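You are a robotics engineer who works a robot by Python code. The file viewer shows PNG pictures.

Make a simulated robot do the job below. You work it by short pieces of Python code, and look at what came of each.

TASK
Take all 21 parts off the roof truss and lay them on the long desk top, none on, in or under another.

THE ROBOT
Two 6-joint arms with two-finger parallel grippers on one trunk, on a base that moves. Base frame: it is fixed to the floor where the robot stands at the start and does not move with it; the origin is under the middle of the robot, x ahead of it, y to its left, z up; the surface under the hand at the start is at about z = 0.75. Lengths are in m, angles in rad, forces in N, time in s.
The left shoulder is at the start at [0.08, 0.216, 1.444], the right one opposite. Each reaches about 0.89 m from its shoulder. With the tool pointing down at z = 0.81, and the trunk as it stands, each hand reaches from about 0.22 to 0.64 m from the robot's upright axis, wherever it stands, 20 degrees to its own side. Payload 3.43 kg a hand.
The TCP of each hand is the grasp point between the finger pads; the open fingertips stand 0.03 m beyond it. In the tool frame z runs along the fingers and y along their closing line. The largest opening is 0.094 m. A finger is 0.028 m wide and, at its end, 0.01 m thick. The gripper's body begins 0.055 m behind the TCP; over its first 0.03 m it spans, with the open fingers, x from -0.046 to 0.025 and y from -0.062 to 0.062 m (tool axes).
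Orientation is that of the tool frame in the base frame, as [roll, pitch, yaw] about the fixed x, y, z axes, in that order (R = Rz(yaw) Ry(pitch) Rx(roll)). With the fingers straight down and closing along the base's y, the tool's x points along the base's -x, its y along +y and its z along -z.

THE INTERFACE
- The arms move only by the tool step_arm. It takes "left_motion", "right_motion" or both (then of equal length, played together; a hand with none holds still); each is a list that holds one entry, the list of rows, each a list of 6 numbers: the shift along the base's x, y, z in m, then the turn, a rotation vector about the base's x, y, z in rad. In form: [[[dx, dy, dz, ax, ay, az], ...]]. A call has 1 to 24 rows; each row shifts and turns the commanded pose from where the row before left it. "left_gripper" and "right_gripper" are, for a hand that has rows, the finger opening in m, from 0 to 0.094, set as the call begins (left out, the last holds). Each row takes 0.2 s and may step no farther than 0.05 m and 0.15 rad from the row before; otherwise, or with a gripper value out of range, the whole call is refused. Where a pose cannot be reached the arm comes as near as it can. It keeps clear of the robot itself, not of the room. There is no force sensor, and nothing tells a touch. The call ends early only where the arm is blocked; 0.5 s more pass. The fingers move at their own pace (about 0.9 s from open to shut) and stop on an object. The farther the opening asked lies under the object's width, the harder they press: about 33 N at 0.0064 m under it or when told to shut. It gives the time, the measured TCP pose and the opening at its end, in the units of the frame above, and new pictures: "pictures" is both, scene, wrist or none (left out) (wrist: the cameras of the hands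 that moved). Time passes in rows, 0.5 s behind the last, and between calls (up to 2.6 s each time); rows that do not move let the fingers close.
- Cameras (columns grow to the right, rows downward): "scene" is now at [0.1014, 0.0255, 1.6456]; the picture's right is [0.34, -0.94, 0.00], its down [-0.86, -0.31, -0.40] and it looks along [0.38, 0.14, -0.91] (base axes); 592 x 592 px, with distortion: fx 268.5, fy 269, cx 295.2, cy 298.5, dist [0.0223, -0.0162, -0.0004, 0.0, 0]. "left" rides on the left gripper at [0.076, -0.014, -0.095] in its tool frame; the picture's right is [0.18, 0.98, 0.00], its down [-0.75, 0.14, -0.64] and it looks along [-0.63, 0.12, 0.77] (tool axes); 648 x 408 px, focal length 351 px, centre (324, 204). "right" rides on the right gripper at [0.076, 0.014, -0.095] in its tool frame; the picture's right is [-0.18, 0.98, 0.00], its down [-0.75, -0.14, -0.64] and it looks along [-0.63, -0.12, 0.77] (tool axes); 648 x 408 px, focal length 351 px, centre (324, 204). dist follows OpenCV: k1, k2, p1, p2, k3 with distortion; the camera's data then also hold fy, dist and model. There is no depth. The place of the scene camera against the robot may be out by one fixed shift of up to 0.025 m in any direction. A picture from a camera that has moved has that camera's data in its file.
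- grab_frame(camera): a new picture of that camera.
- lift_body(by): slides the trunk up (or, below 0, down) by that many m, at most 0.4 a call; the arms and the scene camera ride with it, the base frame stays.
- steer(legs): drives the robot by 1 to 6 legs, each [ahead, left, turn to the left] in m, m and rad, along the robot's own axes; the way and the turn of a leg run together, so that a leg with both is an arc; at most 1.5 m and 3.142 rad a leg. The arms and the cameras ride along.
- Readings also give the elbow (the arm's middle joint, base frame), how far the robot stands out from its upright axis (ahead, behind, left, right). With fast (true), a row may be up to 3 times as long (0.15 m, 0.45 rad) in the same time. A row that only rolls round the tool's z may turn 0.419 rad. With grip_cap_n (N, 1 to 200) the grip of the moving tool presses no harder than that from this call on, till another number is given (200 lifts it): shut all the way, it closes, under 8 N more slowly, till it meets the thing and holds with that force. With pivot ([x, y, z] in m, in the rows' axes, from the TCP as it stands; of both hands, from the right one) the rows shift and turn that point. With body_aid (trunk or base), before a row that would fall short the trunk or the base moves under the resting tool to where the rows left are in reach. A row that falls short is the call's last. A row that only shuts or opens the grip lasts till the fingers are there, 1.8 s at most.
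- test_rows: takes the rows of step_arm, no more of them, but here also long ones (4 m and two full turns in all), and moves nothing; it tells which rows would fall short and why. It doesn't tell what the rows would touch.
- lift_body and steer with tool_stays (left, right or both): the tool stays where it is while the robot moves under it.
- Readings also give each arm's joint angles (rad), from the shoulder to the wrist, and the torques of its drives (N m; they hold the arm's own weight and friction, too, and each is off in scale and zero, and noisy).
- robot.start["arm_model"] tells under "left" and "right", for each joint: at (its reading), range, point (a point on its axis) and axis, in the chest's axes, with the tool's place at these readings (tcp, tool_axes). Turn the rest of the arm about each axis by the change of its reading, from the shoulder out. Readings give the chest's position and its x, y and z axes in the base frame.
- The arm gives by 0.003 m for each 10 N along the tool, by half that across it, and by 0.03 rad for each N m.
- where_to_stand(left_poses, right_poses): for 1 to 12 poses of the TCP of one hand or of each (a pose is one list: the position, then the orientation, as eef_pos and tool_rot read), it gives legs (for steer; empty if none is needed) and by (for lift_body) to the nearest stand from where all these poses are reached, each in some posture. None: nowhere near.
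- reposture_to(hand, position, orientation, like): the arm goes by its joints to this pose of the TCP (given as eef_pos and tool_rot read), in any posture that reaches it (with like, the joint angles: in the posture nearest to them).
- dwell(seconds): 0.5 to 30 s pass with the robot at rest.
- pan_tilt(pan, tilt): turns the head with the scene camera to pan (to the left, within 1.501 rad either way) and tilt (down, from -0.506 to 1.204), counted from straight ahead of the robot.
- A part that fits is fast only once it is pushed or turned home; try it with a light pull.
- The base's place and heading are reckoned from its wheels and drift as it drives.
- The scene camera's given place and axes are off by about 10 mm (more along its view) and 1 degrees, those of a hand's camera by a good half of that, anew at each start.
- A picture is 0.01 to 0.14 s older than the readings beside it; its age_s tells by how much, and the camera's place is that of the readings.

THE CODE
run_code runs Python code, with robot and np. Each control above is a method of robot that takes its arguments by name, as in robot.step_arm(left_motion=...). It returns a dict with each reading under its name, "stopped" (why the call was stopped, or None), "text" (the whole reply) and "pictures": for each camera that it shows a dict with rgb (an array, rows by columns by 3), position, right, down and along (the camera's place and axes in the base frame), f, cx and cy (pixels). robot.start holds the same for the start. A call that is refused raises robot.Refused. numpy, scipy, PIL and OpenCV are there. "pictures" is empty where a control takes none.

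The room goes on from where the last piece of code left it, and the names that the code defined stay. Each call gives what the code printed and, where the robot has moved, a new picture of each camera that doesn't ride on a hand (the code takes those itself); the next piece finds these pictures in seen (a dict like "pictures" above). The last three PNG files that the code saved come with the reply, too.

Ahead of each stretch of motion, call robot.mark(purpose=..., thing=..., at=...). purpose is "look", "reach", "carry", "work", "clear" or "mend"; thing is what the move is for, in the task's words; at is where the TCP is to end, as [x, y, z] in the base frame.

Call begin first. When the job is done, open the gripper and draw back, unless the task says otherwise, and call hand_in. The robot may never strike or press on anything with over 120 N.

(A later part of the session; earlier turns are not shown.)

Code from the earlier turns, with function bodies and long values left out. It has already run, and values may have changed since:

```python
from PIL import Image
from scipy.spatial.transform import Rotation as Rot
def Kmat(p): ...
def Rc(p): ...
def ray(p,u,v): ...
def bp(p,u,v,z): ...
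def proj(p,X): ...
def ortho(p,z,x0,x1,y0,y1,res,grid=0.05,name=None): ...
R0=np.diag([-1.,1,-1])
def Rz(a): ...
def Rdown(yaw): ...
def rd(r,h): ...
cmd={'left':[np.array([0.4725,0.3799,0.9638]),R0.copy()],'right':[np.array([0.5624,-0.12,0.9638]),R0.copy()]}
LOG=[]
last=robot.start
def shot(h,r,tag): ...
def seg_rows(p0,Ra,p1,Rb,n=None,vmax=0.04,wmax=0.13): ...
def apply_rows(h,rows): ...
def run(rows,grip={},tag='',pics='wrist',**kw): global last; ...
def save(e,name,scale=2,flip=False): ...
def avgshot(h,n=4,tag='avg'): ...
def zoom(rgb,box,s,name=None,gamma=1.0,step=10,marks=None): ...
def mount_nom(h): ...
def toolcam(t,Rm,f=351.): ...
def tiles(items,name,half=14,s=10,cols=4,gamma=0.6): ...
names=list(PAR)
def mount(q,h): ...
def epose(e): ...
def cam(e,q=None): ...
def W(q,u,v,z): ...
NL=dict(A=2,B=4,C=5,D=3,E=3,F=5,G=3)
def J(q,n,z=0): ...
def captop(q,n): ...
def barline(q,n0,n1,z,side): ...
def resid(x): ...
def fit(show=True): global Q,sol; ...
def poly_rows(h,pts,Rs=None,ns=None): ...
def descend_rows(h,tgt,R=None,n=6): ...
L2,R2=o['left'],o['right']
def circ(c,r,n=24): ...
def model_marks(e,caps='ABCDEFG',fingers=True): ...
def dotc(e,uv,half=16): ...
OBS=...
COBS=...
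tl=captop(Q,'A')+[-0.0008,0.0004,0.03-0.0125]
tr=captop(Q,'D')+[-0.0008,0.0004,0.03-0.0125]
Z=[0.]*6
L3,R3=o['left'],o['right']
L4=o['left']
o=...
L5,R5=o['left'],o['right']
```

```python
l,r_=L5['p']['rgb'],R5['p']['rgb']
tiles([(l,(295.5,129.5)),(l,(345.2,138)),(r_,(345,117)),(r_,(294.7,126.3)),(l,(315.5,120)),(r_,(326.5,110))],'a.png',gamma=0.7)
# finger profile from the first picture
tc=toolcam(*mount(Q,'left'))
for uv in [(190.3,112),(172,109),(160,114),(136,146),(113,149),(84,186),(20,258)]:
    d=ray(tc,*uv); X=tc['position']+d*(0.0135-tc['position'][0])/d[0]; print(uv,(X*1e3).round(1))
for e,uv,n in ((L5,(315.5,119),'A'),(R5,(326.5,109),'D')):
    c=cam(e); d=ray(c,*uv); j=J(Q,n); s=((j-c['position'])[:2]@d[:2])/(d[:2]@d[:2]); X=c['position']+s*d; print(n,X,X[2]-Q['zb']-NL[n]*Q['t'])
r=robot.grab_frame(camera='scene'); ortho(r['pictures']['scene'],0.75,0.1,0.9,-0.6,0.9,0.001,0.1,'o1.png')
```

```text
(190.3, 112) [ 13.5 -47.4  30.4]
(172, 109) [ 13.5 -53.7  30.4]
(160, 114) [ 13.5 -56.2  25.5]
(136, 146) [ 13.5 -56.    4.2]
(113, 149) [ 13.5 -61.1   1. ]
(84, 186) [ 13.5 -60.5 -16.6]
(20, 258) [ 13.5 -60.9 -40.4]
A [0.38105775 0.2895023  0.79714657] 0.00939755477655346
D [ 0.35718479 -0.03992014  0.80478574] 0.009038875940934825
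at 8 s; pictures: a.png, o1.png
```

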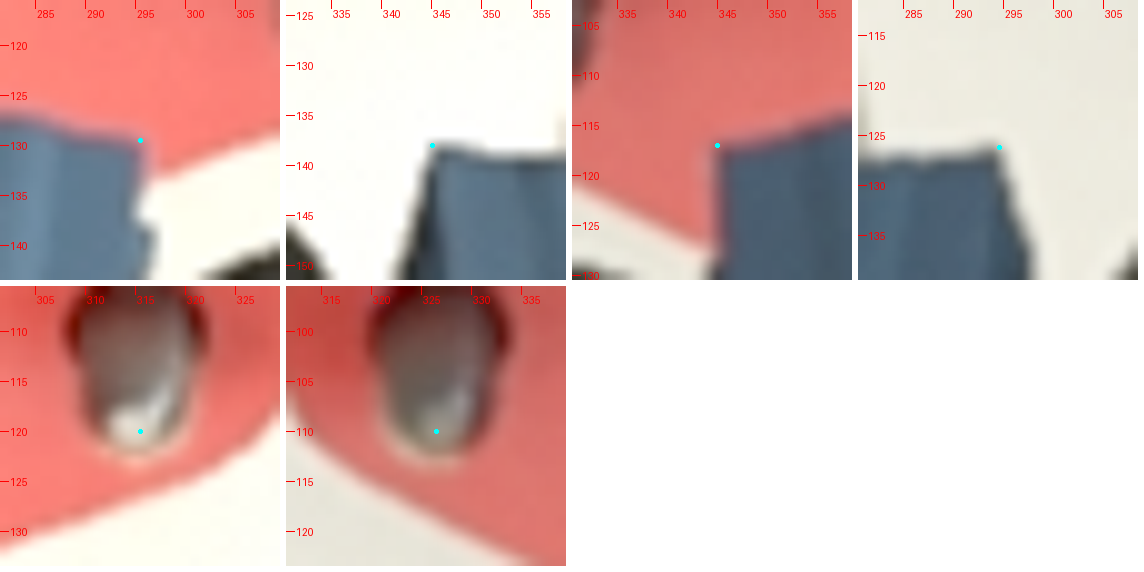

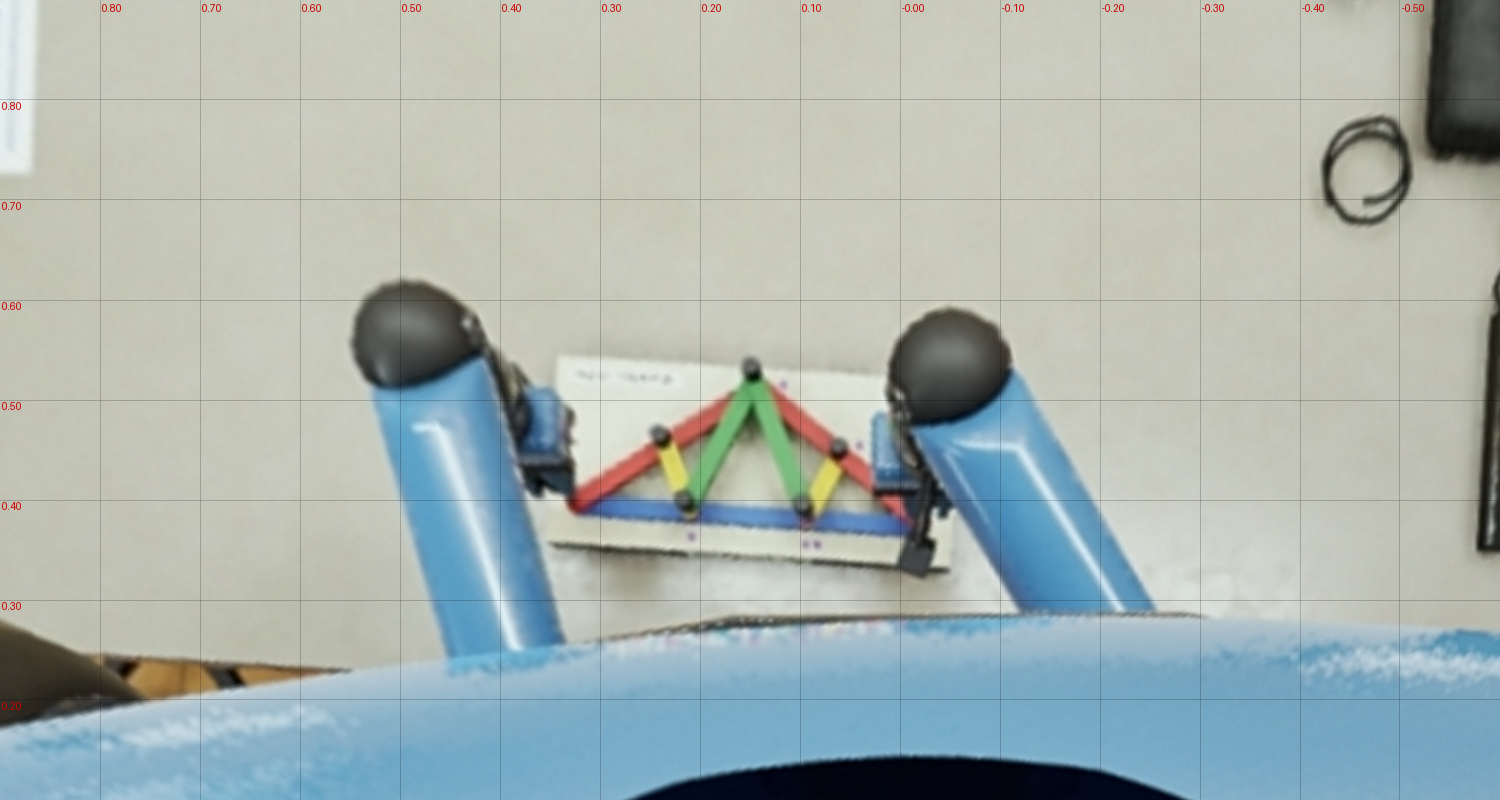

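```python
FOBS2=[('left',-1,0.042,(262.7,123.3)),('left',1,0.042,(377.3,143)),('right',1,0.042,(378.5,109.7)),('right',-1,0.042,(263.6,131.3)),
       ('left',-1,0.0171,(295.8,129.5)),('left',1,0.0171,(345.2,138)),('right',1,0.0171,(345,117)),('right',-1,0.0171,(294.7,126.3))]
if '_resid0' not in globals(): _resid0=resid
def resid(x):
    q=dict(zip(names,x)); res=[]
    for h,sy,w,uv in FOBS2: res+=list((proj(toolcam(*mount(q,h)),[q['fw'],sy*(q['fo']-0.047+w/2),q['fz']])[0]-uv)/0.7)
    return np.r_[res,_resid0(x)]
OBS+=[(R5,lambda q:W(q,q['du'],-q['a'],0),tuple(dotc(R5,(321,40))))]
fit()
```

```text
bx=0.3684(0.5) by=0.1244(0.1) psi=-0.0725(0.9) zb=0.7730(1.0) tb=0.0208(0.7) Lh=0.1944(0.3) u0=-0.0350(0.3) u1=0.1442(0.6) a=0.1649(0.2) b=0.0549(0.4) hh=0.1194(0.7) t=0.0080(0.1) hc=0.0171(0.4) rc=0.0084(0.2) rb=0.0087(0.1) fz=0.0299(0.5) fw=0.0136(0.1) fo=0.0480(0.2) du=-0.0221(0.2) ev=0.5003(3.5) ltx=0.0007(0.5) lrx=-0.0097(2.4) lty=0.0019(0.4) lry=0.0032(2.5) ltz=0.0063(0.8) lrz=0.0017(1.6) rtx=-0.0041(0.5) rrx=0.0071(2.6) rty=-0.0001(0.4) rry=0.0050(2.5) rtz=0.0049(0.8) rrz=0.0079(1.7)
[-0.4  1.3 -0.5 -0.6  0.   2.1 -0.9  0.1  0.1  0.1  0.3 -0.7 -0.3  0.1
  0.1 -0.7  1.1  0.5  1.7  0.1 -0.2  0.2 -1.7 -0.6 -0.7  0.3  0.2  0.2
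  0.3 -0.6 -0.1 -0.1 -0.2  0.7 -1.2  0.4 -0.8 -0.1 -1.8 -0.2 -0.5 -0.6
 -0.3 -0.4 -1.1  0.  -0.3  0.5  0.3 -0.4  2.3 -0.1  1.1 -1.3 -0.6 -0.6
  0.   0.3 -0.1 -0.3  0.6 -0.1  1.3  0.3  1.5  1.8  0.6  0.6 -0.6  0.7
  0.6 -0.4  0.5  0.3 -0.5  0.9 -0.1  1.2 -0.2 -0.3 -0.3 -0.8  0.8 -0.6
  1.2 -0.4  0.3 -0.1  0.2 -0.3 -0.7  0.5 -0.1  0.   0.1 -0.2  0.2 -1.
 -0.2 -0.5 -0.3  0.3 -0.8 -0.3  0.9  0.6  0.9  1.2  0.3  0.1 -0.3  0.3
  0.7 -0.6 -0.5 -0.2 -2.3 -2.6  0.2  1.4  0.9  0.7  1.1  0.3 -0.   0.7
 -0.2 -0.9 -0.5  0.4  0.2  0.2  0.5 -0.3 -1.7 -0.3 -0.4 -0.1 -0.1 -2.1
  0.4 -0.1  0.2 -0.1  0.5  1.8 -0.1  0.  -0.1 -0.1 -0.1 -0.   0.2 -0.1
 -0.2 -0.4 -0.1 -0.7  2.4 -0.   0.   0.2 -1.4  0.5  0.5  1.6  0.2 -1.
  1.  -0.   0.7  1.2  1.1]
A [0.3803 0.2889 0.8061]
B [0.3723 0.1792 0.8221]
C [0.3644 0.0696 0.8302]
D [ 0.3564 -0.0401  0.8141]
E [0.4339 0.2023 0.8141]
F [0.4875 0.1157 0.8302]
G [0.422  0.0379 0.8141]
at 8 s; pictures: none, as the robot has not moved
```

```python
T=0.008; ZB=Q['zb']; ZD=Q['zb']-0.0206; RB=0.0087; HC=0.017
JP={n:J(Q,n)[:2] for n in 'ABCDEFG'}
parts={}
def addp(name,js,lev,hgt=T):
    a,b=JP[js[0]].copy(),JP[js[-1]].copy(); parts[name]=dict(a=a,b=b,z=ZB+lev*T,h=hgt,js=js,lev=lev,where='truss')
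for n in 'ABCDEFG': addp('cap'+n,n,NL[n],HC)
addp('greenR','CF',4); addp('greenL','BF',3); addp('redR','DGF',2); addp('yellowL','BE',2); addp('redL','AEF',1); addp('yellowR','CG',1); addp('blue','ABCD',0)
for nm,j,lev in [('spC2','C',3),('spC1','C',2),('spB','B',1),('spD','D',1),('spE','E',0),('spF','F',0),('spG','G',0)]: addp(nm,j,lev)
def caps_pts(a,b,r,step=0.004):
    L=np.linalg.norm(b-a); d=(b-a)/L if L>1e-6 else np.array([1.,0]); n=np.array([-d[1],d[0]]); P_=[]
    for s in np.linspace(0,L,max(1,int(L/step)+1)): P_+=[a+d*s+n*r*k for k in (-1,0,1)]
    for an in np.linspace(0,2*np.pi,16,endpoint=False):
        v=r*np.array([np.cos(an),np.sin(an)]); P_+=[a+v,b+v]
    return np.array(P_)
def obstacles(skip=(),skip_posts=''):
    O=[];N=[]
    def add(P2,z,nm): O.append(np.c_[P2,np.full(len(P2),z)]); N.extend([nm]*len(P2))
    for k,p in parts.items():
        if k in skip or p['where'] in ('left','right'): continue
        add(caps_pts(p['a'],p['b'],RB),p['z']+p['h'],k)
    for n in 'ABCDEFG':
        if n not in skip_posts: add(caps_pts(JP[n],JP[n],0.003),ZB+NL[n]*T+0.0105,'post'+n)
    add(np.array([W(Q,u,v,0)[:2] for u in np.linspace(Q['u0'],Q['u1'],38) for v in np.linspace(-Q['Lh'],Q['Lh'],80)]),ZB,'board')
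    return np.vstack(O),np.array(N)
def yaw_of(R): M=R@R0.T; return np.arctan2(M[1,0],M[0,0])
def rot2(a): return np.array([[np.cos(a),-np.sin(a)],[np.sin(a),np.cos(a)]])
held={}
def clearance(h,rows,w,target=None):
    """smallest gap of fingers / held part to everything else along the rows"""
    hp=held.get(h); O,N=obstacles(skip=(target,) if target else ())
    p,R=cmd[h][0].copy(),cmd[h][1].copy(); p0=p.copy(); best={'finger':(9,''),'part':(9,'')}
    for i,r_ in enumerate(rows):
        for k in range(4):
            p=p+np.array(r_[:3])/4; R=Rot.from_rotvec(np.array(r_[3:])/4).as_matrix()@R
            q=(O[:,:2]-p[:2])@rot2(yaw_of(R)); qx,qy=np.abs(q[:,0]),np.abs(q[:,1])
            for (hx,y0,y1,zb_) in [(0.014,w/2,w/2+0.0105,p[2]-0.03),(0.015,w/2,w/2+0.016,p[2]-0.004),(0.05,0,0.065,p[2]+0.055)]:
                d=np.sqrt(np.maximum(qx-hx,0)**2+np.maximum(np.maximum(y0-qy,qy-y1),0)**2+np.maximum(zb_-O[:,2],0)**2); j=d.argmin()
                if d[j]<best['finger'][0]: best['finger']=(d[j],N[j],i)
            if hp and np.linalg.norm((p-p0)[:2])>0.0008:
                a,b=hp['a'],hp['b']; ab=b-a; s=np.clip((q-a)@ab/max(ab@ab,1e-12),0,1); dd=np.maximum(np.linalg.norm(q-a-s[:,None]*ab,axis=1)-RB,0)
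                d=np.hypot(dd,np.maximum(p[2]+hp['dz']-O[:,2],0)); j=d.argmin()
                if d[j]<best['part'][0]: best['part']=(d[j],N[j],i)
    return {k:(round(v[0]*1e3,1),str(v[1]))+tuple(v[2:]) for k,v in best.items() if v[0]<9}
def attach(h,name,p=None,R=None):
    p=cmd[h][0] if p is None else p; R=cmd[h][1] if R is None else R; pt=parts[name]; M=rot2(yaw_of(R))
    held[h]=dict(name=name,a=(pt['a']-p[:2])@M,b=(pt['b']-p[:2])@M,dz=pt['z']-p[2]); pt['where']=h
def detach(h):
    hp=held.pop(h); pt=parts[hp['name']]; M=rot2(yaw_of(cmd[h][1])); p=cmd[h][0]
    pt.update(a=p[:2]+M@hp['a'],b=p[:2]+M@hp['b'],z=ZD,where='desk')
sm=lambda x:(lambda y:y*y*(3-2*y))(np.clip(x,0,1))
def inv_sm(y): y=float(np.clip(y,0,1)); return 0.5-np.sin(np.arcsin(1-2*y)/3)
def arch(h,tgt,yaw,zc0,zc1,ztop,vup=0.016,vh=0.045,vdn=0.02,wmax=0.14,hold=0.0):
    """rise straight to zc0, swing across over ztop, sink straight from zc1; sampled in rows"""
    p0,Ra=cmd[h]; tgt=np.array(tgt,float); dy=yaw-yaw_of(Ra); D=np.linalg.norm((tgt-p0)[:2])
    ztop=max(ztop,p0[2],tgt[2]); up,dn=ztop-p0[2],ztop-tgt[2]
    n1=max(2.5,1.5*up/vup) if up>1e-4 else 1e-6; n2=max(3,1.5*D/vh,1.5*abs(dy)/wmax); n3=max(3,1.5*dn/vdn) if dn>1e-4 else 1e-6
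    t1=n1*inv_sm((zc0-p0[2])/up) if up>1e-4 else 0
    t3=t1+n2-(n3*inv_sm((ztop-zc1)/dn) if dn>1e-4 else 0); t3=max(t3,n1*0.8)
    Tt=max(t3+n3,t1+n2,n1); n=int(np.ceil(Tt)); ts=np.linspace(0,Tt,n+1)
    s=sm((ts-t1)/n2); z=p0[2]+up*sm(ts/n1)-dn*sm((ts-t3)/n3)
    rows=[list(np.r_[(tgt-p0)[:2]*(s[i+1]-s[i]),z[i+1]-z[i],0,0,dy*(s[i+1]-s[i])]) for i in range(n)]
    m=max(np.linalg.norm(r_[:3]) for r_ in rows)
    if m>0.0495: return arch(h,tgt,yaw,zc0,zc1,ztop,vup,vh*0.93,vdn,wmax)
    return [[0.]*6]*int(hold)+rows
attach('left','capA',np.r_[JP['A'],0.8224]); attach('right','capD',np.r_[JP['D'],0.8308])
SL=[np.array([x,0.385]) for x in np.linspace(0.315,0.525,7)]; SR=[np.array([x,-0.14]) for x in np.linspace(0.31,0.526,7)]
tl=np.r_[SL[0],ZD-held['left']['dz']]; tr=np.r_[SR[0],ZD-held['right']['dz']]; print(tl,tr)
rl=arch('left',tl,0,0,0.825,0); rr=arch('right',tr,0,0,0.825,0)
print(len(rl),len(rr),clearance('left',rl,0.017),clearance('right',rr,0.017))
print(robot.test_rows(left_motion=[rl])['text'],robot.test_rows(right_motion=[rr])['text'])
for h,pt in [('left',[*SL[-1],0.783]),('right',[*SR[-1],0.783]),('left',[0.43,0.56,0.783]),('right',[0.45,-0.36,0.783]),('left',[0.57,0.17,0.783]),('left',[0.4875,0.1157,0.8])]:
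    print(h,pt,robot.test_rows(**{h+'_motion':[[list(map(float,np.r_[np.array(pt)-cmd[h][0],0,0,0]))]]})['text'])
```

```text
[0.315  0.385  0.7858] [ 0.31   -0.14    0.7862]
7 7 {'finger': (np.float64(35.6), 'postA', 1), 'part': (np.float64(34.3), 'postA', 0)} {'finger': (np.float64(30.1), 'postD', 1), 'part': (np.float64(30.3), 'postD', 0)}
every row is in reach every row is in reach
left [np.float64(0.525), np.float64(0.385), 0.783] every row is in reach
right [np.float64(0.526), np.float64(-0.14), 0.783] every row is in reach
left [0.43, 0.56, 0.783] every row is in reach
right [0.45, -0.36, 0.783] every row is in reach
left [0.57, 0.17, 0.783] every row is in reach
left [0.4875, 0.1157, 0.8] every row is in reach
at 8 s; pictures: scene
```

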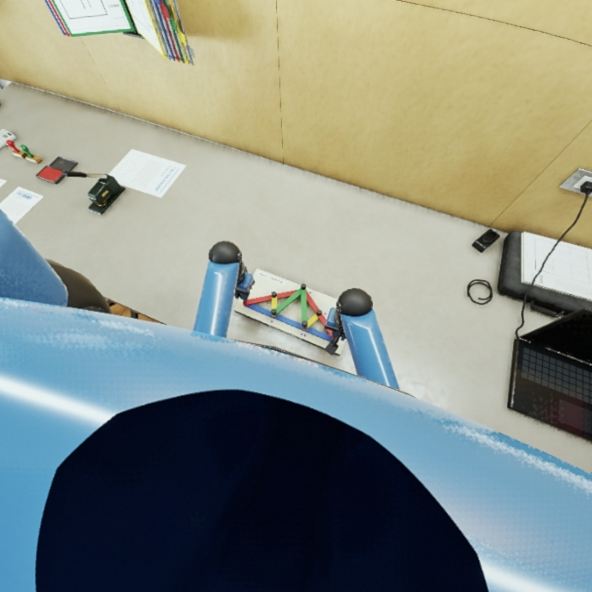

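```python
robot.mark(purpose='carry',thing='the two end caps, to the desk top',at=list(map(float,tl)))
o=run({'left':rl,'right':rr},tag='place AD')
L6,R6=o['left'],o['right']
zoom(L6['p']['rgb'],(0,0,648,408),2,'l.png',0.8,50,model_marks(L6))
zoom(R6['p']['rgb'],(0,0,648,408),2,'r.png',0.8,50,model_marks(R6))
```

```text
left place AD t 9.4 pos [0.3154 0.3848 0.7869] err mm [ 0.4 -0.2  1.1] rot err [-0.002  0.001  0.   ] w 0.0171 tq [-0.57, 6.07, -0.27, 4.91, 0.13, 0.23, -0.04]
right place AD t 9.4 pos [ 0.312  -0.1389  0.7848] err mm [ 2.   1.1 -1.4] rot err [-0.002  0.001 -0.001] w 0.0171 tq [-0.99, 4.62, -0.51, 8.69, -0.14, -0.04, -0.09]
at 9 s; pictures: scene, l.png, r.png
```

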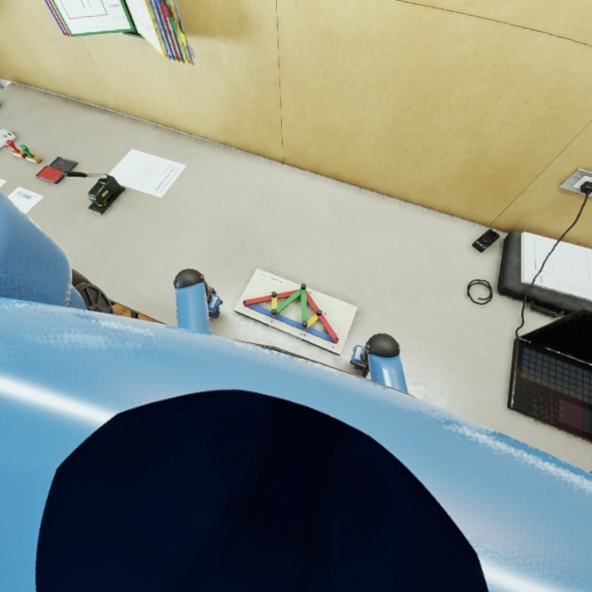

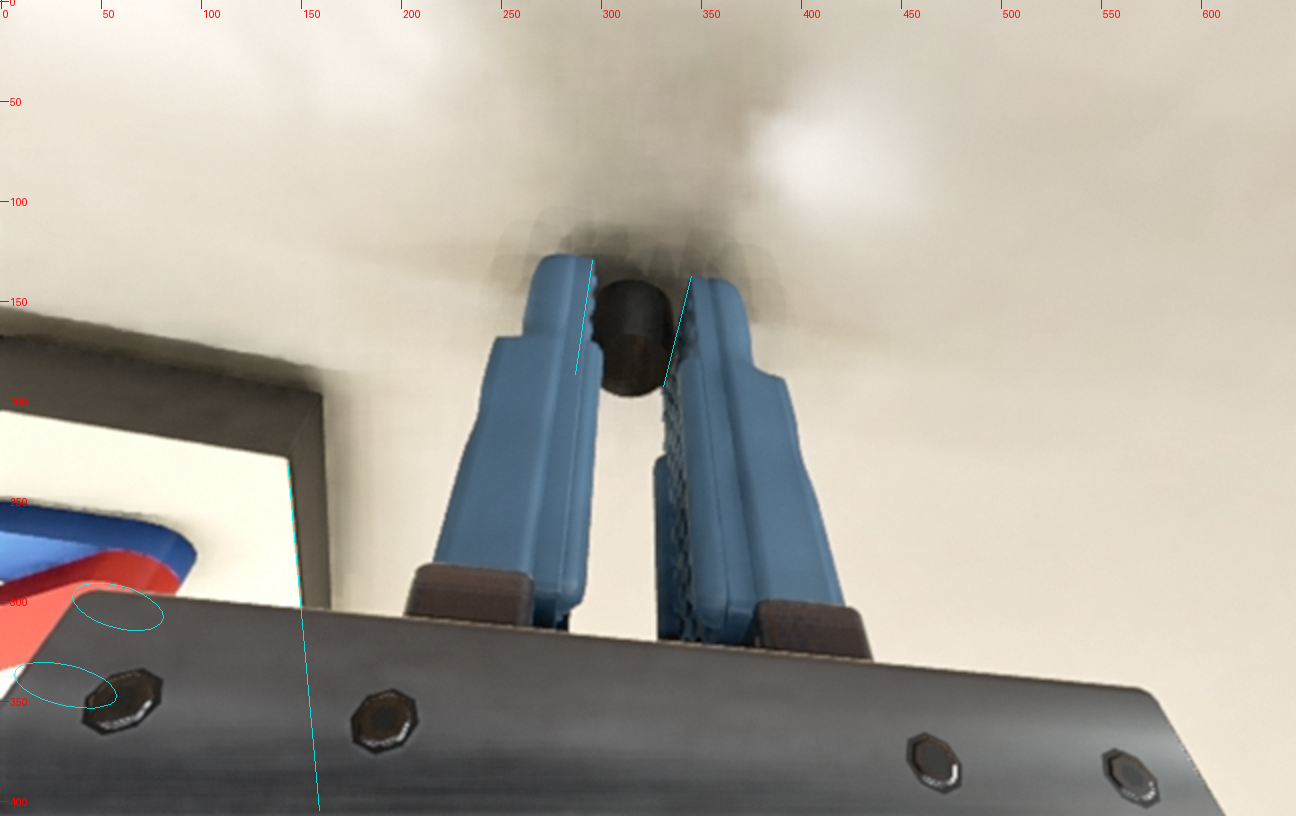

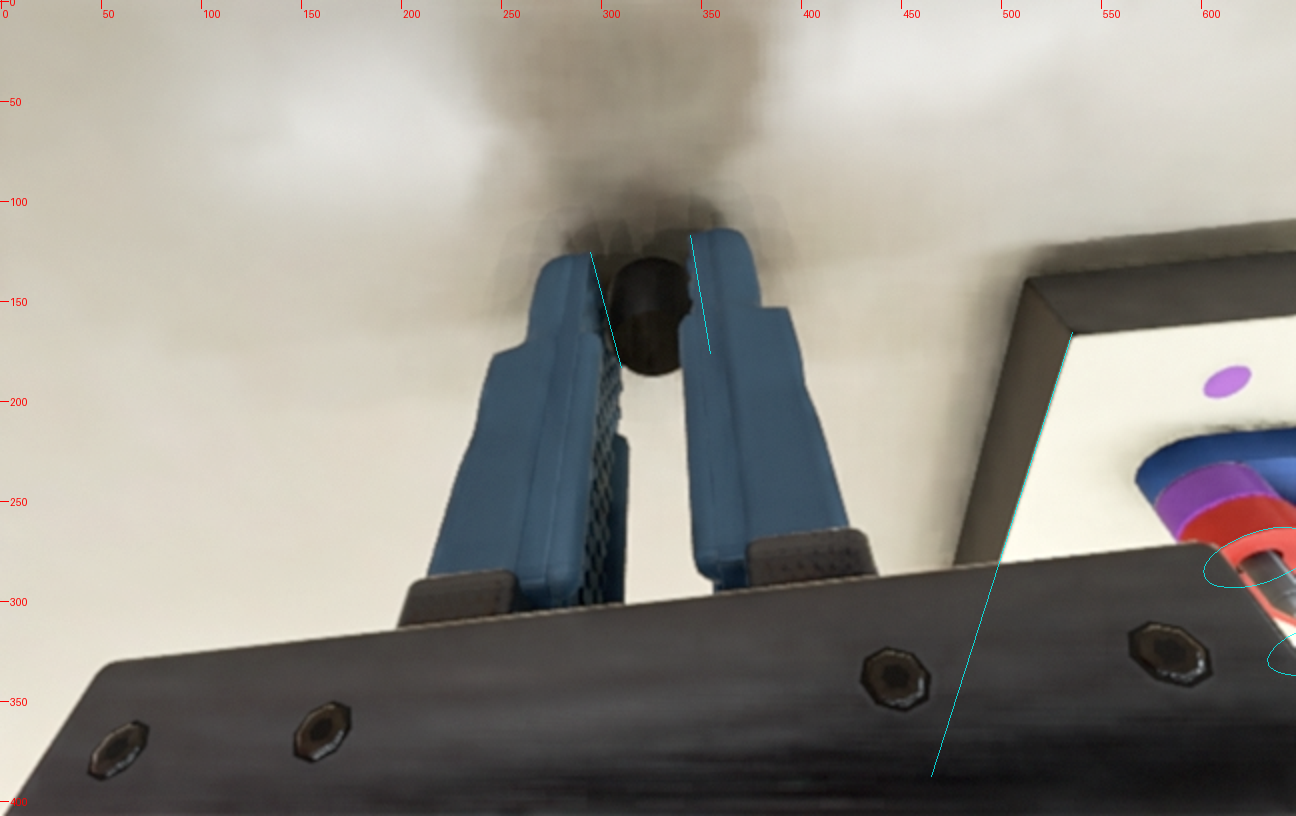

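```python
l,r_=L6['p']['rgb'],R6['p']['rgb']
tiles([(l,(143.7,228.5)),(l,(161,196.5)),(r_,(536,167)),(r_,(513.5,138.5))],'a.png',gamma=0.7)
OBS+=[(L6,lambda q:W(q,q['u0'],q['Lh'],0),(143.7,228.5)),(L6,lambda q:W(q,q['u0'],q['Lh'],-q['tb']),(161,196.5)),
      (R6,lambda q:W(q,q['u0'],-q['Lh'],0),(536,167)),(R6,lambda q:W(q,q['u0'],-q['Lh'],-q['tb']),(513.5,138.5)),(R6,lambda q:W(q,q['du'],-q['a'],0),tuple(dotc(R6,(613,190))))]
fit()
```

```text
bx=0.3683(0.4) by=0.1244(0.1) psi=-0.0715(0.7) zb=0.7732(0.8) tb=0.0205(0.5) Lh=0.1943(0.2) u0=-0.0350(0.2) u1=0.1441(0.5) a=0.1649(0.2) b=0.0550(0.3) hh=0.1194(0.8) t=0.0079(0.1) hc=0.0172(0.4) rc=0.0084(0.2) rb=0.0087(0.1) fz=0.0299(0.5) fw=0.0136(0.1) fo=0.0480(0.2) du=-0.0221(0.2) ev=0.4994(3.3) ltx=0.0007(0.4) lrx=-0.0105(2.2) lty=0.0017(0.4) lry=0.0040(2.4) ltz=0.0060(0.7) lrz=0.0007(1.5) rtx=-0.0040(0.4) rrx=0.0074(2.3) rty=-0.0001(0.4) rry=0.0037(2.3) rtz=0.0052(0.7) rrz=0.0068(1.4)
[-0.2  1.3 -0.7 -0.6  0.2  2.1 -1.1  0.   0.2  0.1  0.2 -0.7 -0.3  0.1
 -0.1 -0.8  0.9  0.4  1.7  0.3 -0.3  0.2 -1.8 -0.8 -0.9  0.4  0.2  0.1
  0.2 -0.7 -0.1 -0.  -0.3  0.5 -0.8  0.3 -0.6  0.  -1.5 -0.  -0.4 -0.4
 -0.1 -0.4 -0.5 -0.  -0.2  0.1  0.5 -0.3  2.5 -0.2  1.5 -1.6 -0.5 -1.
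 -0.2  0.5 -0.4 -0.1  0.9  0.2  2.2  0.6  1.6  2.3  0.8  1.3 -0.5  0.7
 -0.8  1.3 -0.4  1.3  0.8 -0.1 -1.3 -1.3 -1.8 -2.6  0.2 -0.4  0.2  0.2
 -0.2  0.9  0.   1.1  0.2 -0.2 -0.2 -0.6  0.3 -0.8  0.8 -0.4  0.2 -0.2
  0.2 -0.3 -0.6  0.4 -0.   0.2  0.1 -0.2  0.1 -0.9 -0.1 -0.3 -0.2  0.3
 -0.7 -0.2  0.9  0.9  0.8  1.   0.1 -0.  -0.6  0.   0.6 -0.8 -0.6 -0.3
 -2.5 -3.2  0.5  1.7  1.1  0.5  0.8  0.3  0.1  0.9 -0.2 -0.6 -0.2  0.5
  0.3  0.3  0.5 -0.3 -1.7 -0.4 -0.3  0.   0.  -2.   0.5 -0.1  0.2 -0.1
  0.6  1.7 -0.1  0.  -0.1 -0.1 -0.1 -0.   0.2 -0.1 -0.2 -0.4 -0.1 -0.7
  2.4 -0.  -0.   0.2 -1.5  0.4  0.6  1.5  0.1 -1.   1.1 -0.   0.5  1.3
  1. ]
A [0.3801 0.2889 0.8063]
B [0.3722 0.1793 0.8222]
C [0.3644 0.0696 0.8302]
D [ 0.3565 -0.04    0.8143]
E [0.4337 0.2025 0.8143]
F [0.4874 0.1159 0.8302]
G [0.4219 0.0379 0.8143]
at 9 s; pictures: a.png
```

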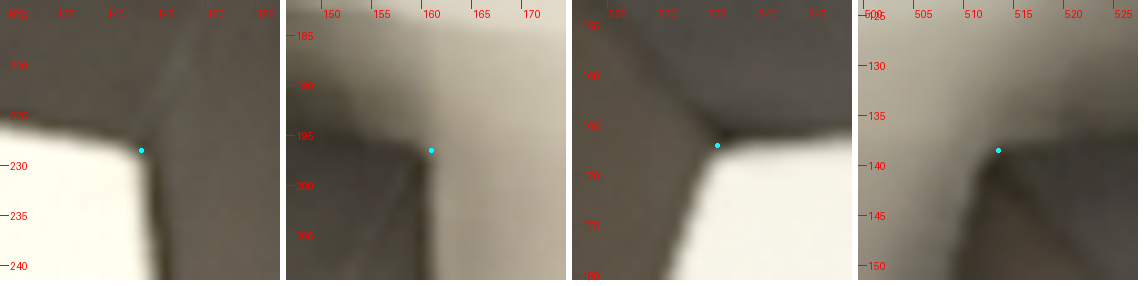

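```python
ZB=Q['zb']; ZD=ZB-0.0203
for n in 'ABCDEFG': JP[n]=J(Q,n)[:2]
for k,p in parts.items():
    if p['where']=='truss': p.update(a=JP[p['js'][0]].copy(),b=JP[p['js'][-1]].copy(),z=ZB+p['lev']*T)
WOPEN=0.036
BIAS={'left':np.array([0.0006,0,0]),'right':np.array([0.001,0,0])}  # measured minus commanded
WORD=lambda n:{'cap':'cap','sp':'spacer','gr':'green bar','re':'red bar','ye':'yellow bar','bl':'blue bar'}[n[:3] if n[:3]=='cap' else n[:2]]
def mark(purpose,thing,at): robot.mark(purpose=purpose,thing=thing,at=[round(float(x),4) for x in at])
def release(hs,w=WOPEN):
    h=hs[0]; mark('clear',WORD(held[h]['name'])+' on the desk top',cmd[h][0])
    o=run({h:[Z] for h in hs},grip={h:w for h in hs},tag='open')
    for h in hs:
        assert last[h+'_grip_width']>0.026, 'not open'
        detach(h)
    return o
def parts_marks(e,only=None):
    c=cam(e); ms=[]
    for k,p in parts.items():
        if p['where'] not in ('truss','desk') or (only and k not in only): continue
        a,b=p['a'],p['b']; L=np.linalg.norm(b-a); an=np.arctan2(*(b-a)[::-1]) if L>1e-6 else 0
        t_=np.linspace(-np.pi/2,np.pi/2,13); arc=np.stack([np.cos(t_+an),np.sin(t_+an)],1)*RB
        ln=np.linspace(0,1,20)[:,None]
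        pts=np.vstack([b+arc,(b+arc[-1])*(1-ln)+(a-arc[0])*ln,a-arc,(a-arc[-1])*(1-ln)+(b+arc[0])*ln]); X=np.c_[pts,np.full(len(pts),p['z']+p['h'])]
        X=X[((X-c['position'])@c['along'])>0.03]
        if len(X)>2: ms.append(proj(c,X))
    return ms
def show(e,name,only=None,box=(0,0,648,330),s=2,marks=True,gamma=0.8):
    zoom(e['p']['rgb'],box,s,name,gamma,50,parts_marks(e,only) if marks else None)
def plan_reach(h,name,yaw,tip,ztop,at=None,w=WOPEN):
    p=parts[name]; c=(p['a']+p['b'])/2 if at is None else at
    tgt=np.r_[c,p['z']+tip+0.03]-BIAS[h]
    top=max(p['z']+p['h'],max(ZB+NL[j]*T+0.0105 for j in p['js']) if len(p['js'])==1 else 0)
    rows=arch(h,tgt,yaw,cmd[h][0][2]+0.02,top+0.036,ztop,vup=0.025,vdn=0.016)
    cl=clearance(h,rows,w,target=name); print('reach',name,len(rows),'rows',cl); assert cl['finger'][0]>1.2 and len(rows)<=24
    return rows,tgt
def rise(h,dz=0.05): return [[0,0,dz*k,0,0,0] for k in (0.15,0.35,0.35,0.15)]
def reach(h,name,yaw,tip,ztop,at=None,other=None):
    rows,tgt=plan_reach(h,name,yaw,tip,ztop,at); mark('reach',WORD(name)+' of the roof truss',tgt)
    R_={h:rows}
    if other: R_[other]=rise(other)
    return run(R_,tag='at '+name)
release(['left','right'])
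o=reach('left','capB',0,0.004,0.872,other='right')
show(o['left'],'l.png',['capB','capE']); show(o['right'],'r.png',['capD'])
```

```text
left open t 10.1 pos [0.3156 0.3849 0.7866] err mm [ 0.6 -0.1  0.8] rot err [-0.002  0.001  0.   ] w 0.0359 tq [-0.88, 6.47, -0.17, 5.13, 0.08, 0.11, 0.04]
right open t 10.1 pos [ 0.3096 -0.1396  0.7875] err mm [-0.4  0.4  1.3] rot err [-0.002  0.001 -0.001] w 0.0361 tq [-1.37, 4.21, -0.78, 8.64, -0.2, -0.12, -0.01]
reach capB 11 rows {'finger': (np.float64(4.0), 'greenL', 10)}
left at capB t 12.7 pos [0.3724 0.179  0.8389] err mm [ 0.8 -0.3 -0.3] rot err [-0.002  0.001  0.   ] w 0.0359 tq [-0.55, 5.59, -0.59, 4.97, 0.22, 0.23, -0.03]
right at capB t 12.7 pos [ 0.3105 -0.1396  0.8367] err mm [0.5 0.4 0.5] rot err [-0.002  0.001 -0.001] w 0.0361 tq [-1.44, 3.84, -0.24, 9.0, -0.2, -0.13, 0.0]
at 13 s; pictures: scene, l.png, r.png
```

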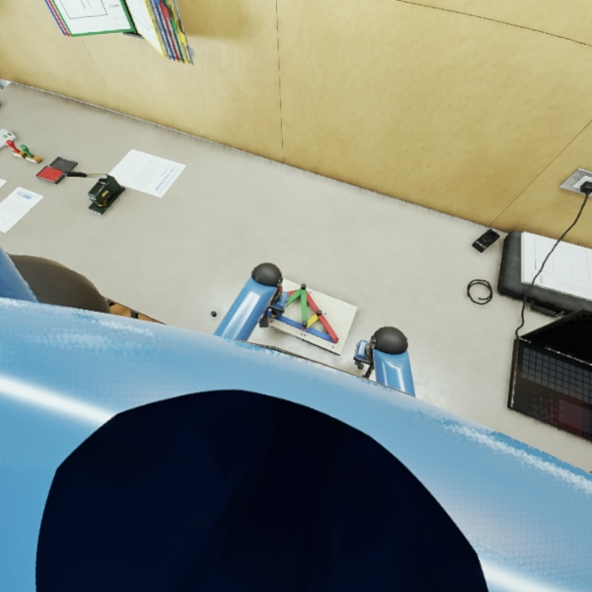

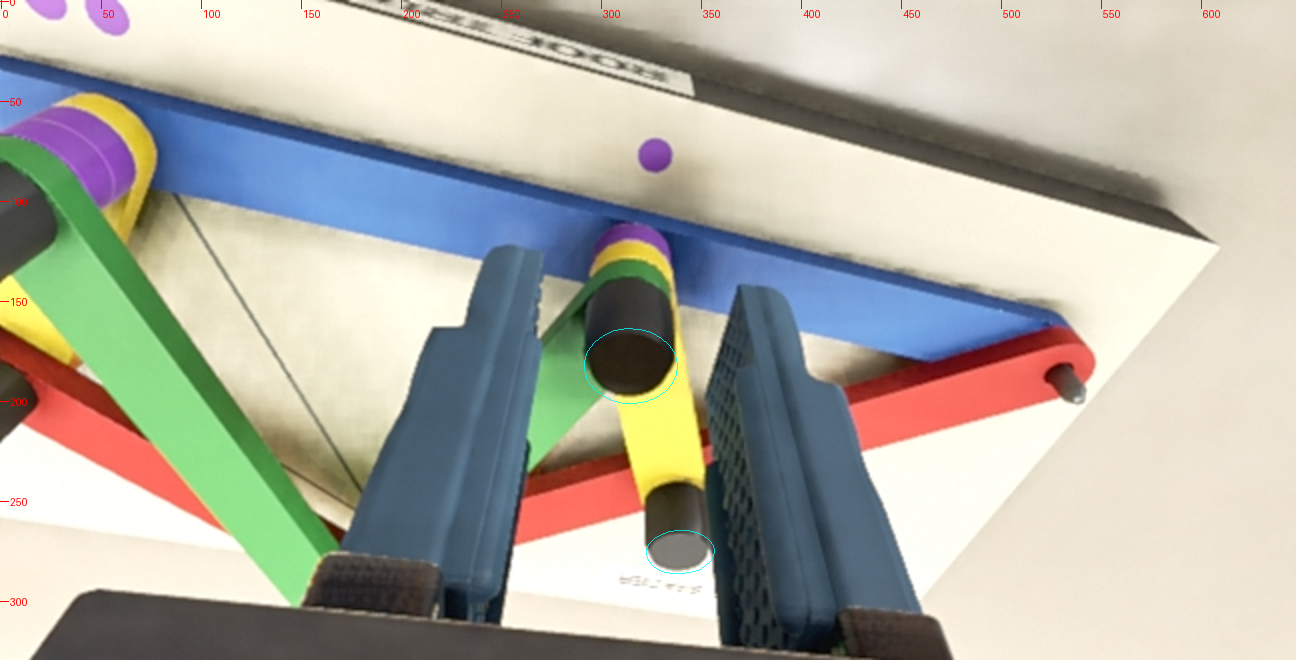

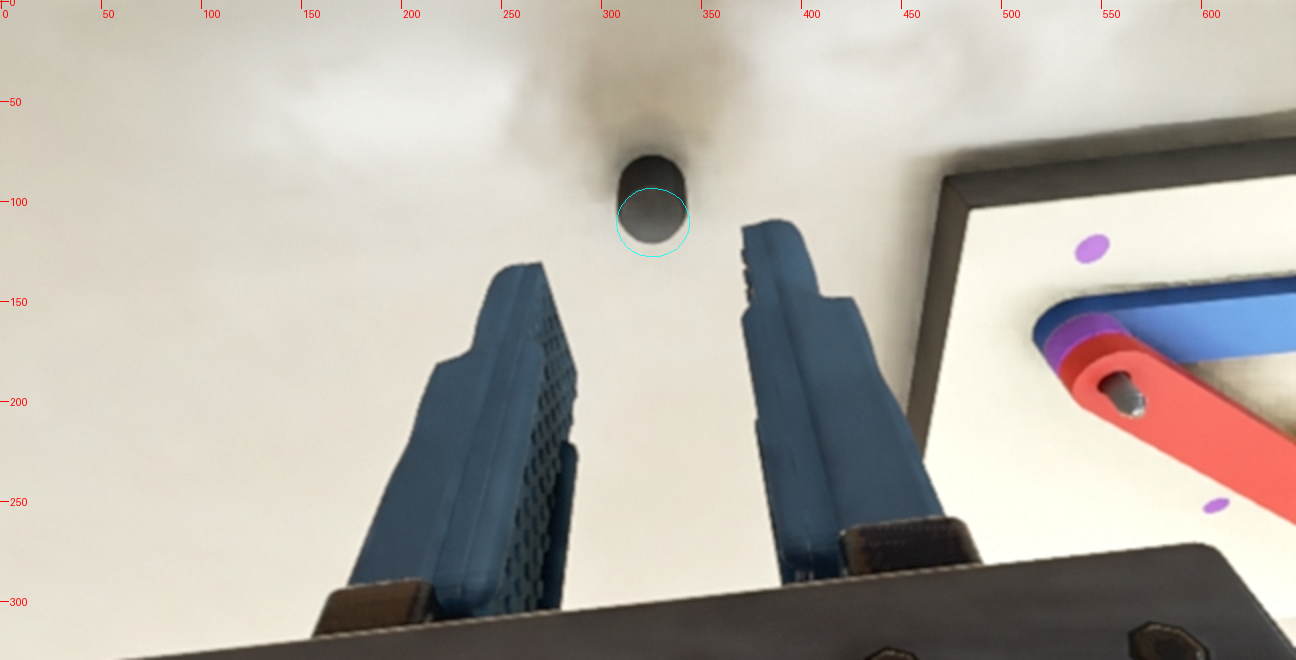

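```python
op={e['h']:e for e in LOG if e['tag']=='open'}
tiles([(L5['p']['rgb'],(316,168)),(L6['p']['rgb'],(316,168)),(op['left']['p']['rgb'],(316,168)),(R5['p']['rgb'],(326,158)),(R6['p']['rgb'],(326,158)),(op['right']['p']['rgb'],(326,158))],'a.png',half=40,s=5,cols=3,gamma=0.5)
e=o['right']; print(proj(cam(e),np.array([W(Q,Q['u0'],-Q['Lh'],0),W(Q,Q['u0'],-Q['Lh'],-Q['tb']),W(Q,Q['du'],-Q['a'],0)])),dotc(e,(545,124)))
e=o['left']; print(proj(cam(e),np.array([W(Q,Q['u0'],Q['Lh'],0),W(Q,Q['du'],Q['b'],0)])),dotc(e,(327,77)))
```

```text
[[486.30445503 105.90297364]
 [472.19933964  88.52753312]
 [545.53001214 124.60237588]] [545.65837493 123.98979123]
[[610.04452462 123.81841473]
 [327.57606296  78.51053469]] [327.10996087  77.08876121]
at 13 s; pictures: a.png
```

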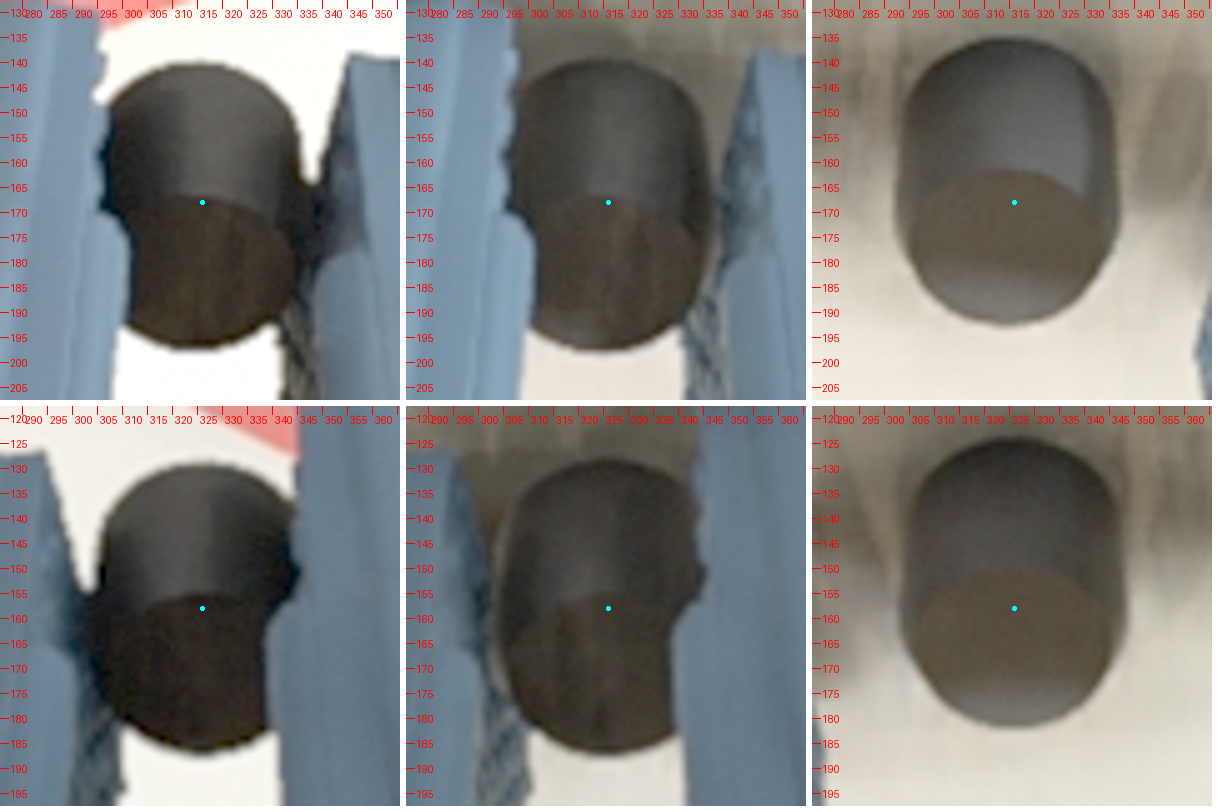

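```python
for h,u,v0,v1 in (('left',315,139.4,134.9),('right',326,128.2,123.7)):
    tc=toolcam(*mount(Q,h)); zs=[]
    for v in (v0,v1):
        d=ray(tc,u,v); zs.append((tc['position']+d*(0.0085-tc['position'][0])/d[0])[2])
    print(h,zs,zs[1]-zs[0])
ZD=0.7497
for k in ('capA','capD'): parts[k]['z']=ZD
def close(h,name,**kw):
    o=run({h:[Z]},grip={h:0.0},tag='close '+name,**kw); w=last[h+'_grip_width']
    assert 0.0145<w<0.0195,'grip width %.4f'%w
    attach(h,name,cmd[h][0]+BIAS[h]); return o[h]
def post_clear(name): p=parts[name]; return max(ZB+NL[j]*T+0.0105 for j in p['js'])
def plan_carry(h,xy,yaw,over=0.010,zbot=None):
    hp=held[h]; name=hp['name']; tgt=np.r_[xy,ZD-hp['dz']]
    zc0=post_clear(name)+0.006-hp['dz']; ztop=zc0+over if zbot is None else max(zc0+over,zbot-hp['dz'])
    rows=arch(h,tgt,yaw,zc0,tgt[2]+0.028,ztop,vup=0.012,vdn=0.02)
    cl=clearance(h,rows,0.017); print('carry',name,len(rows),'rows',cl); assert len(rows)<=24 and cl['part'][0]>3 and cl['finger'][0]>1.2
    return rows,tgt
def carry(h,xy,yaw,**kw):
    rows,tgt=plan_carry(h,xy,yaw,**kw); name=held[h]['name']
    mark('carry',WORD(name)+', off the truss to the desk top',tgt)
    o=run({h:rows},tag='place '+name); assert last[h+'_grip_width']>0.014,'lost'
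    return o[h]
def trio(es,name,box=(250,90,400,220),s=3):
    ims=[zoom(e['p']['rgb'],box,s,None,0.55,20) for e in es]; Tt=Image.new('RGB',(sum(i.width+4 for i in ims),ims[0].height))
    x=0
    for i in ims: Tt.paste(i,(x,0)); x+=i.width+4
    Tt.save(name)
e1=close('left','capB'); e2=carry('left',SL[1],0); e3=release(['left'])['left']
trio([e1,e2,e3],'a.png')
o=reach('left','capE',0,0.004,0.866); show(o['left'],'l.png',['capE','capF'])
```

```text
left [np.float64(0.03404066541049426), np.float64(0.037668292037687)] 0.003627626627192737
right [np.float64(0.03371101945727735), np.float64(0.03746178289407873)] 0.003750763436801377
left close capB t 13.7 pos [0.3723 0.1789 0.8384] err mm [ 0.7 -0.4 -0.8] rot err [-0.002  0.001  0.   ] w 0.0171 tq [-0.57, 6.64, 0.11, 4.96, 0.04, 0.18, 0.02]
carry capB 12 rows {'finger': (np.float64(5.3), 'greenL', 0), 'part': (np.float64(7.6), 'postB', 2)}
left place capB t 16.6 pos [0.3494 0.3848 0.7827] err mm [-0.6 -0.2 -1. ] rot err [-0.002  0.001  0.   ] w 0.0171 tq [-0.94, 8.21, -0.5, 5.11, 0.23, 0.07, 0.05]
left open t 17.3 pos [0.3498 0.3848 0.783 ] err mm [-0.2 -0.2 -0.7] rot err [-0.001  0.001  0.   ] w 0.0362 tq [-0.83, 7.57, -0.49, 4.99, 0.13, 0.11, 0.07]
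reach capE 11 rows {'finger': (np.float64(5.0), 'yellowL', 10)}
left at capE t 19.9 pos [0.434  0.2018 0.8299] err mm [ 0.9 -0.7 -1.3] rot err [0.001 0.004 0.002] w 0.0362 tq [-1.39, 8.69, -0.35, 5.49, 0.22, 0.17, -0.03]
at 20 s; pictures: scene, a.png, l.png
```

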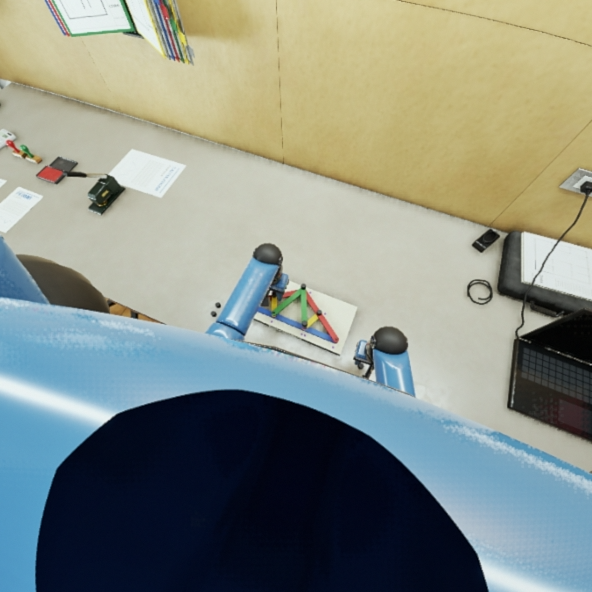

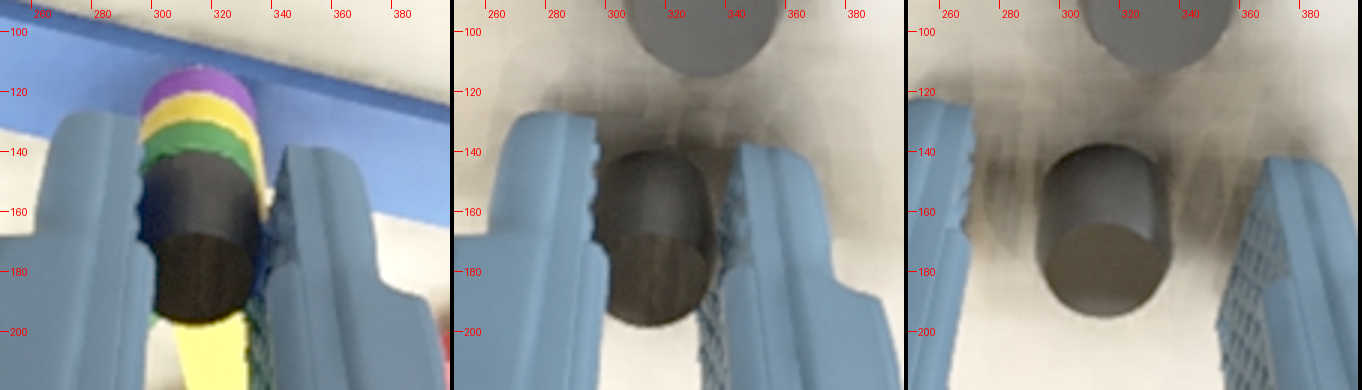

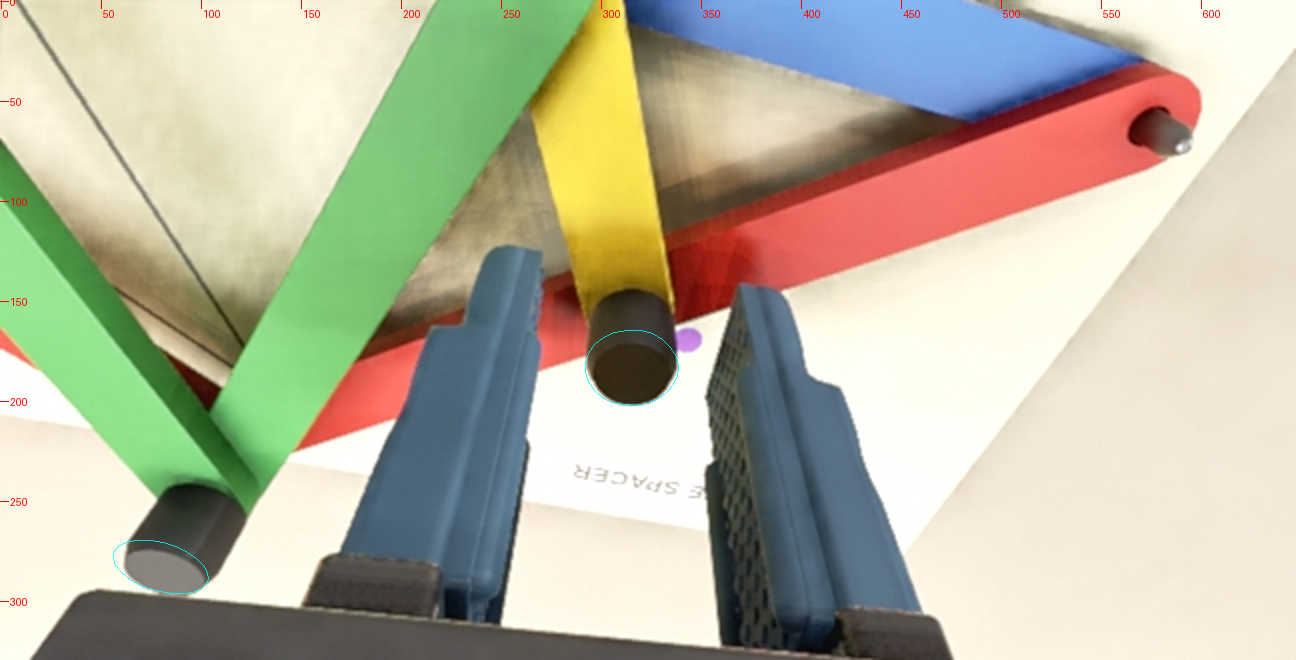

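```python
L7=o['left']
OBS+=[(L7,lambda q:captop(q,'E'),(316,185.3)),(L7,lambda q:captop(q,'F'),(82.8,285.3))]
COBS+=[(L7,lambda q:J(q,'F',5*q['t']),'rc',[(95,241),(112,245.5)]),(L7,lambda q:J(q,'E',3*q['t']),'rc',[(316,143.7)])]
def refresh():
    global ZB
    ZB=Q['zb']
    for n in 'ABCDEFG': JP[n]=J(Q,n)[:2]
    for k,p in parts.items():
        if p['where']=='truss': p.update(a=JP[p['js'][0]].copy(),b=JP[p['js'][-1]].copy(),z=ZB+p['lev']*T)
    print('ZB',round(ZB,4),{n:JP[n].round(4).tolist() for n in JP})
fit(False); refresh()
ZD=0.7486
e1=close('left','capE'); e2=carry('left',SL[2],0); e3=release(['left'])['left']
trio([e1,e2,e3],'a.png')
o=reach('left','capF',0,0.004,0.875); show(o['left'],'l.png',['capF'])
```

```text
ZB 0.7732 {'A': [0.3801, 0.2889], 'B': [0.3723, 0.1794], 'C': [0.3644, 0.0696], 'D': [0.3566, -0.0399], 'E': [0.4342, 0.2027], 'F': [0.4888, 0.1159], 'G': [0.4225, 0.0377]}
left close capE t 20.7 pos [0.4333 0.2031 0.832 ] err mm [0.2 0.6 0.8] rot err [-0.002  0.002  0.002] w 0.0171 tq [-0.72, 9.48, -0.07, 4.51, 0.28, 0.29, -0.04]
carry capE 11 rows {'finger': (np.float64(5.3), 'postE', 0), 'part': (np.float64(8.1), 'postE', 2)}
left place capE t 23.2 pos [0.3868 0.3849 0.783 ] err mm [ 1.8 -0.1  0.4] rot err [0.001 0.002 0.002] w 0.0171 tq [-1.46, 8.83, -0.13, 4.83, 0.2, 0.21, 0.07]
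left open t 24.0 pos [0.3868 0.3848 0.7826] err mm [ 1.8 -0.2 -0. ] rot err [0.001 0.002 0.002] w 0.036 tq [-0.98, 9.7, -0.26, 4.22, 0.16, 0.1, 0.02]
reach capF 14 rows {'finger': (np.float64(5.0), 'greenR', 13)}
left at capF t 27.2 pos [0.4891 0.1148 0.8465] err mm [ 0.9 -1.1 -0.7] rot err [0.001 0.002 0.002] w 0.036 tq [-0.65, 12.66, -0.06, 5.21, 0.14, 0.05, 0.02]
at 27 s; pictures: scene, a.png, l.png
```

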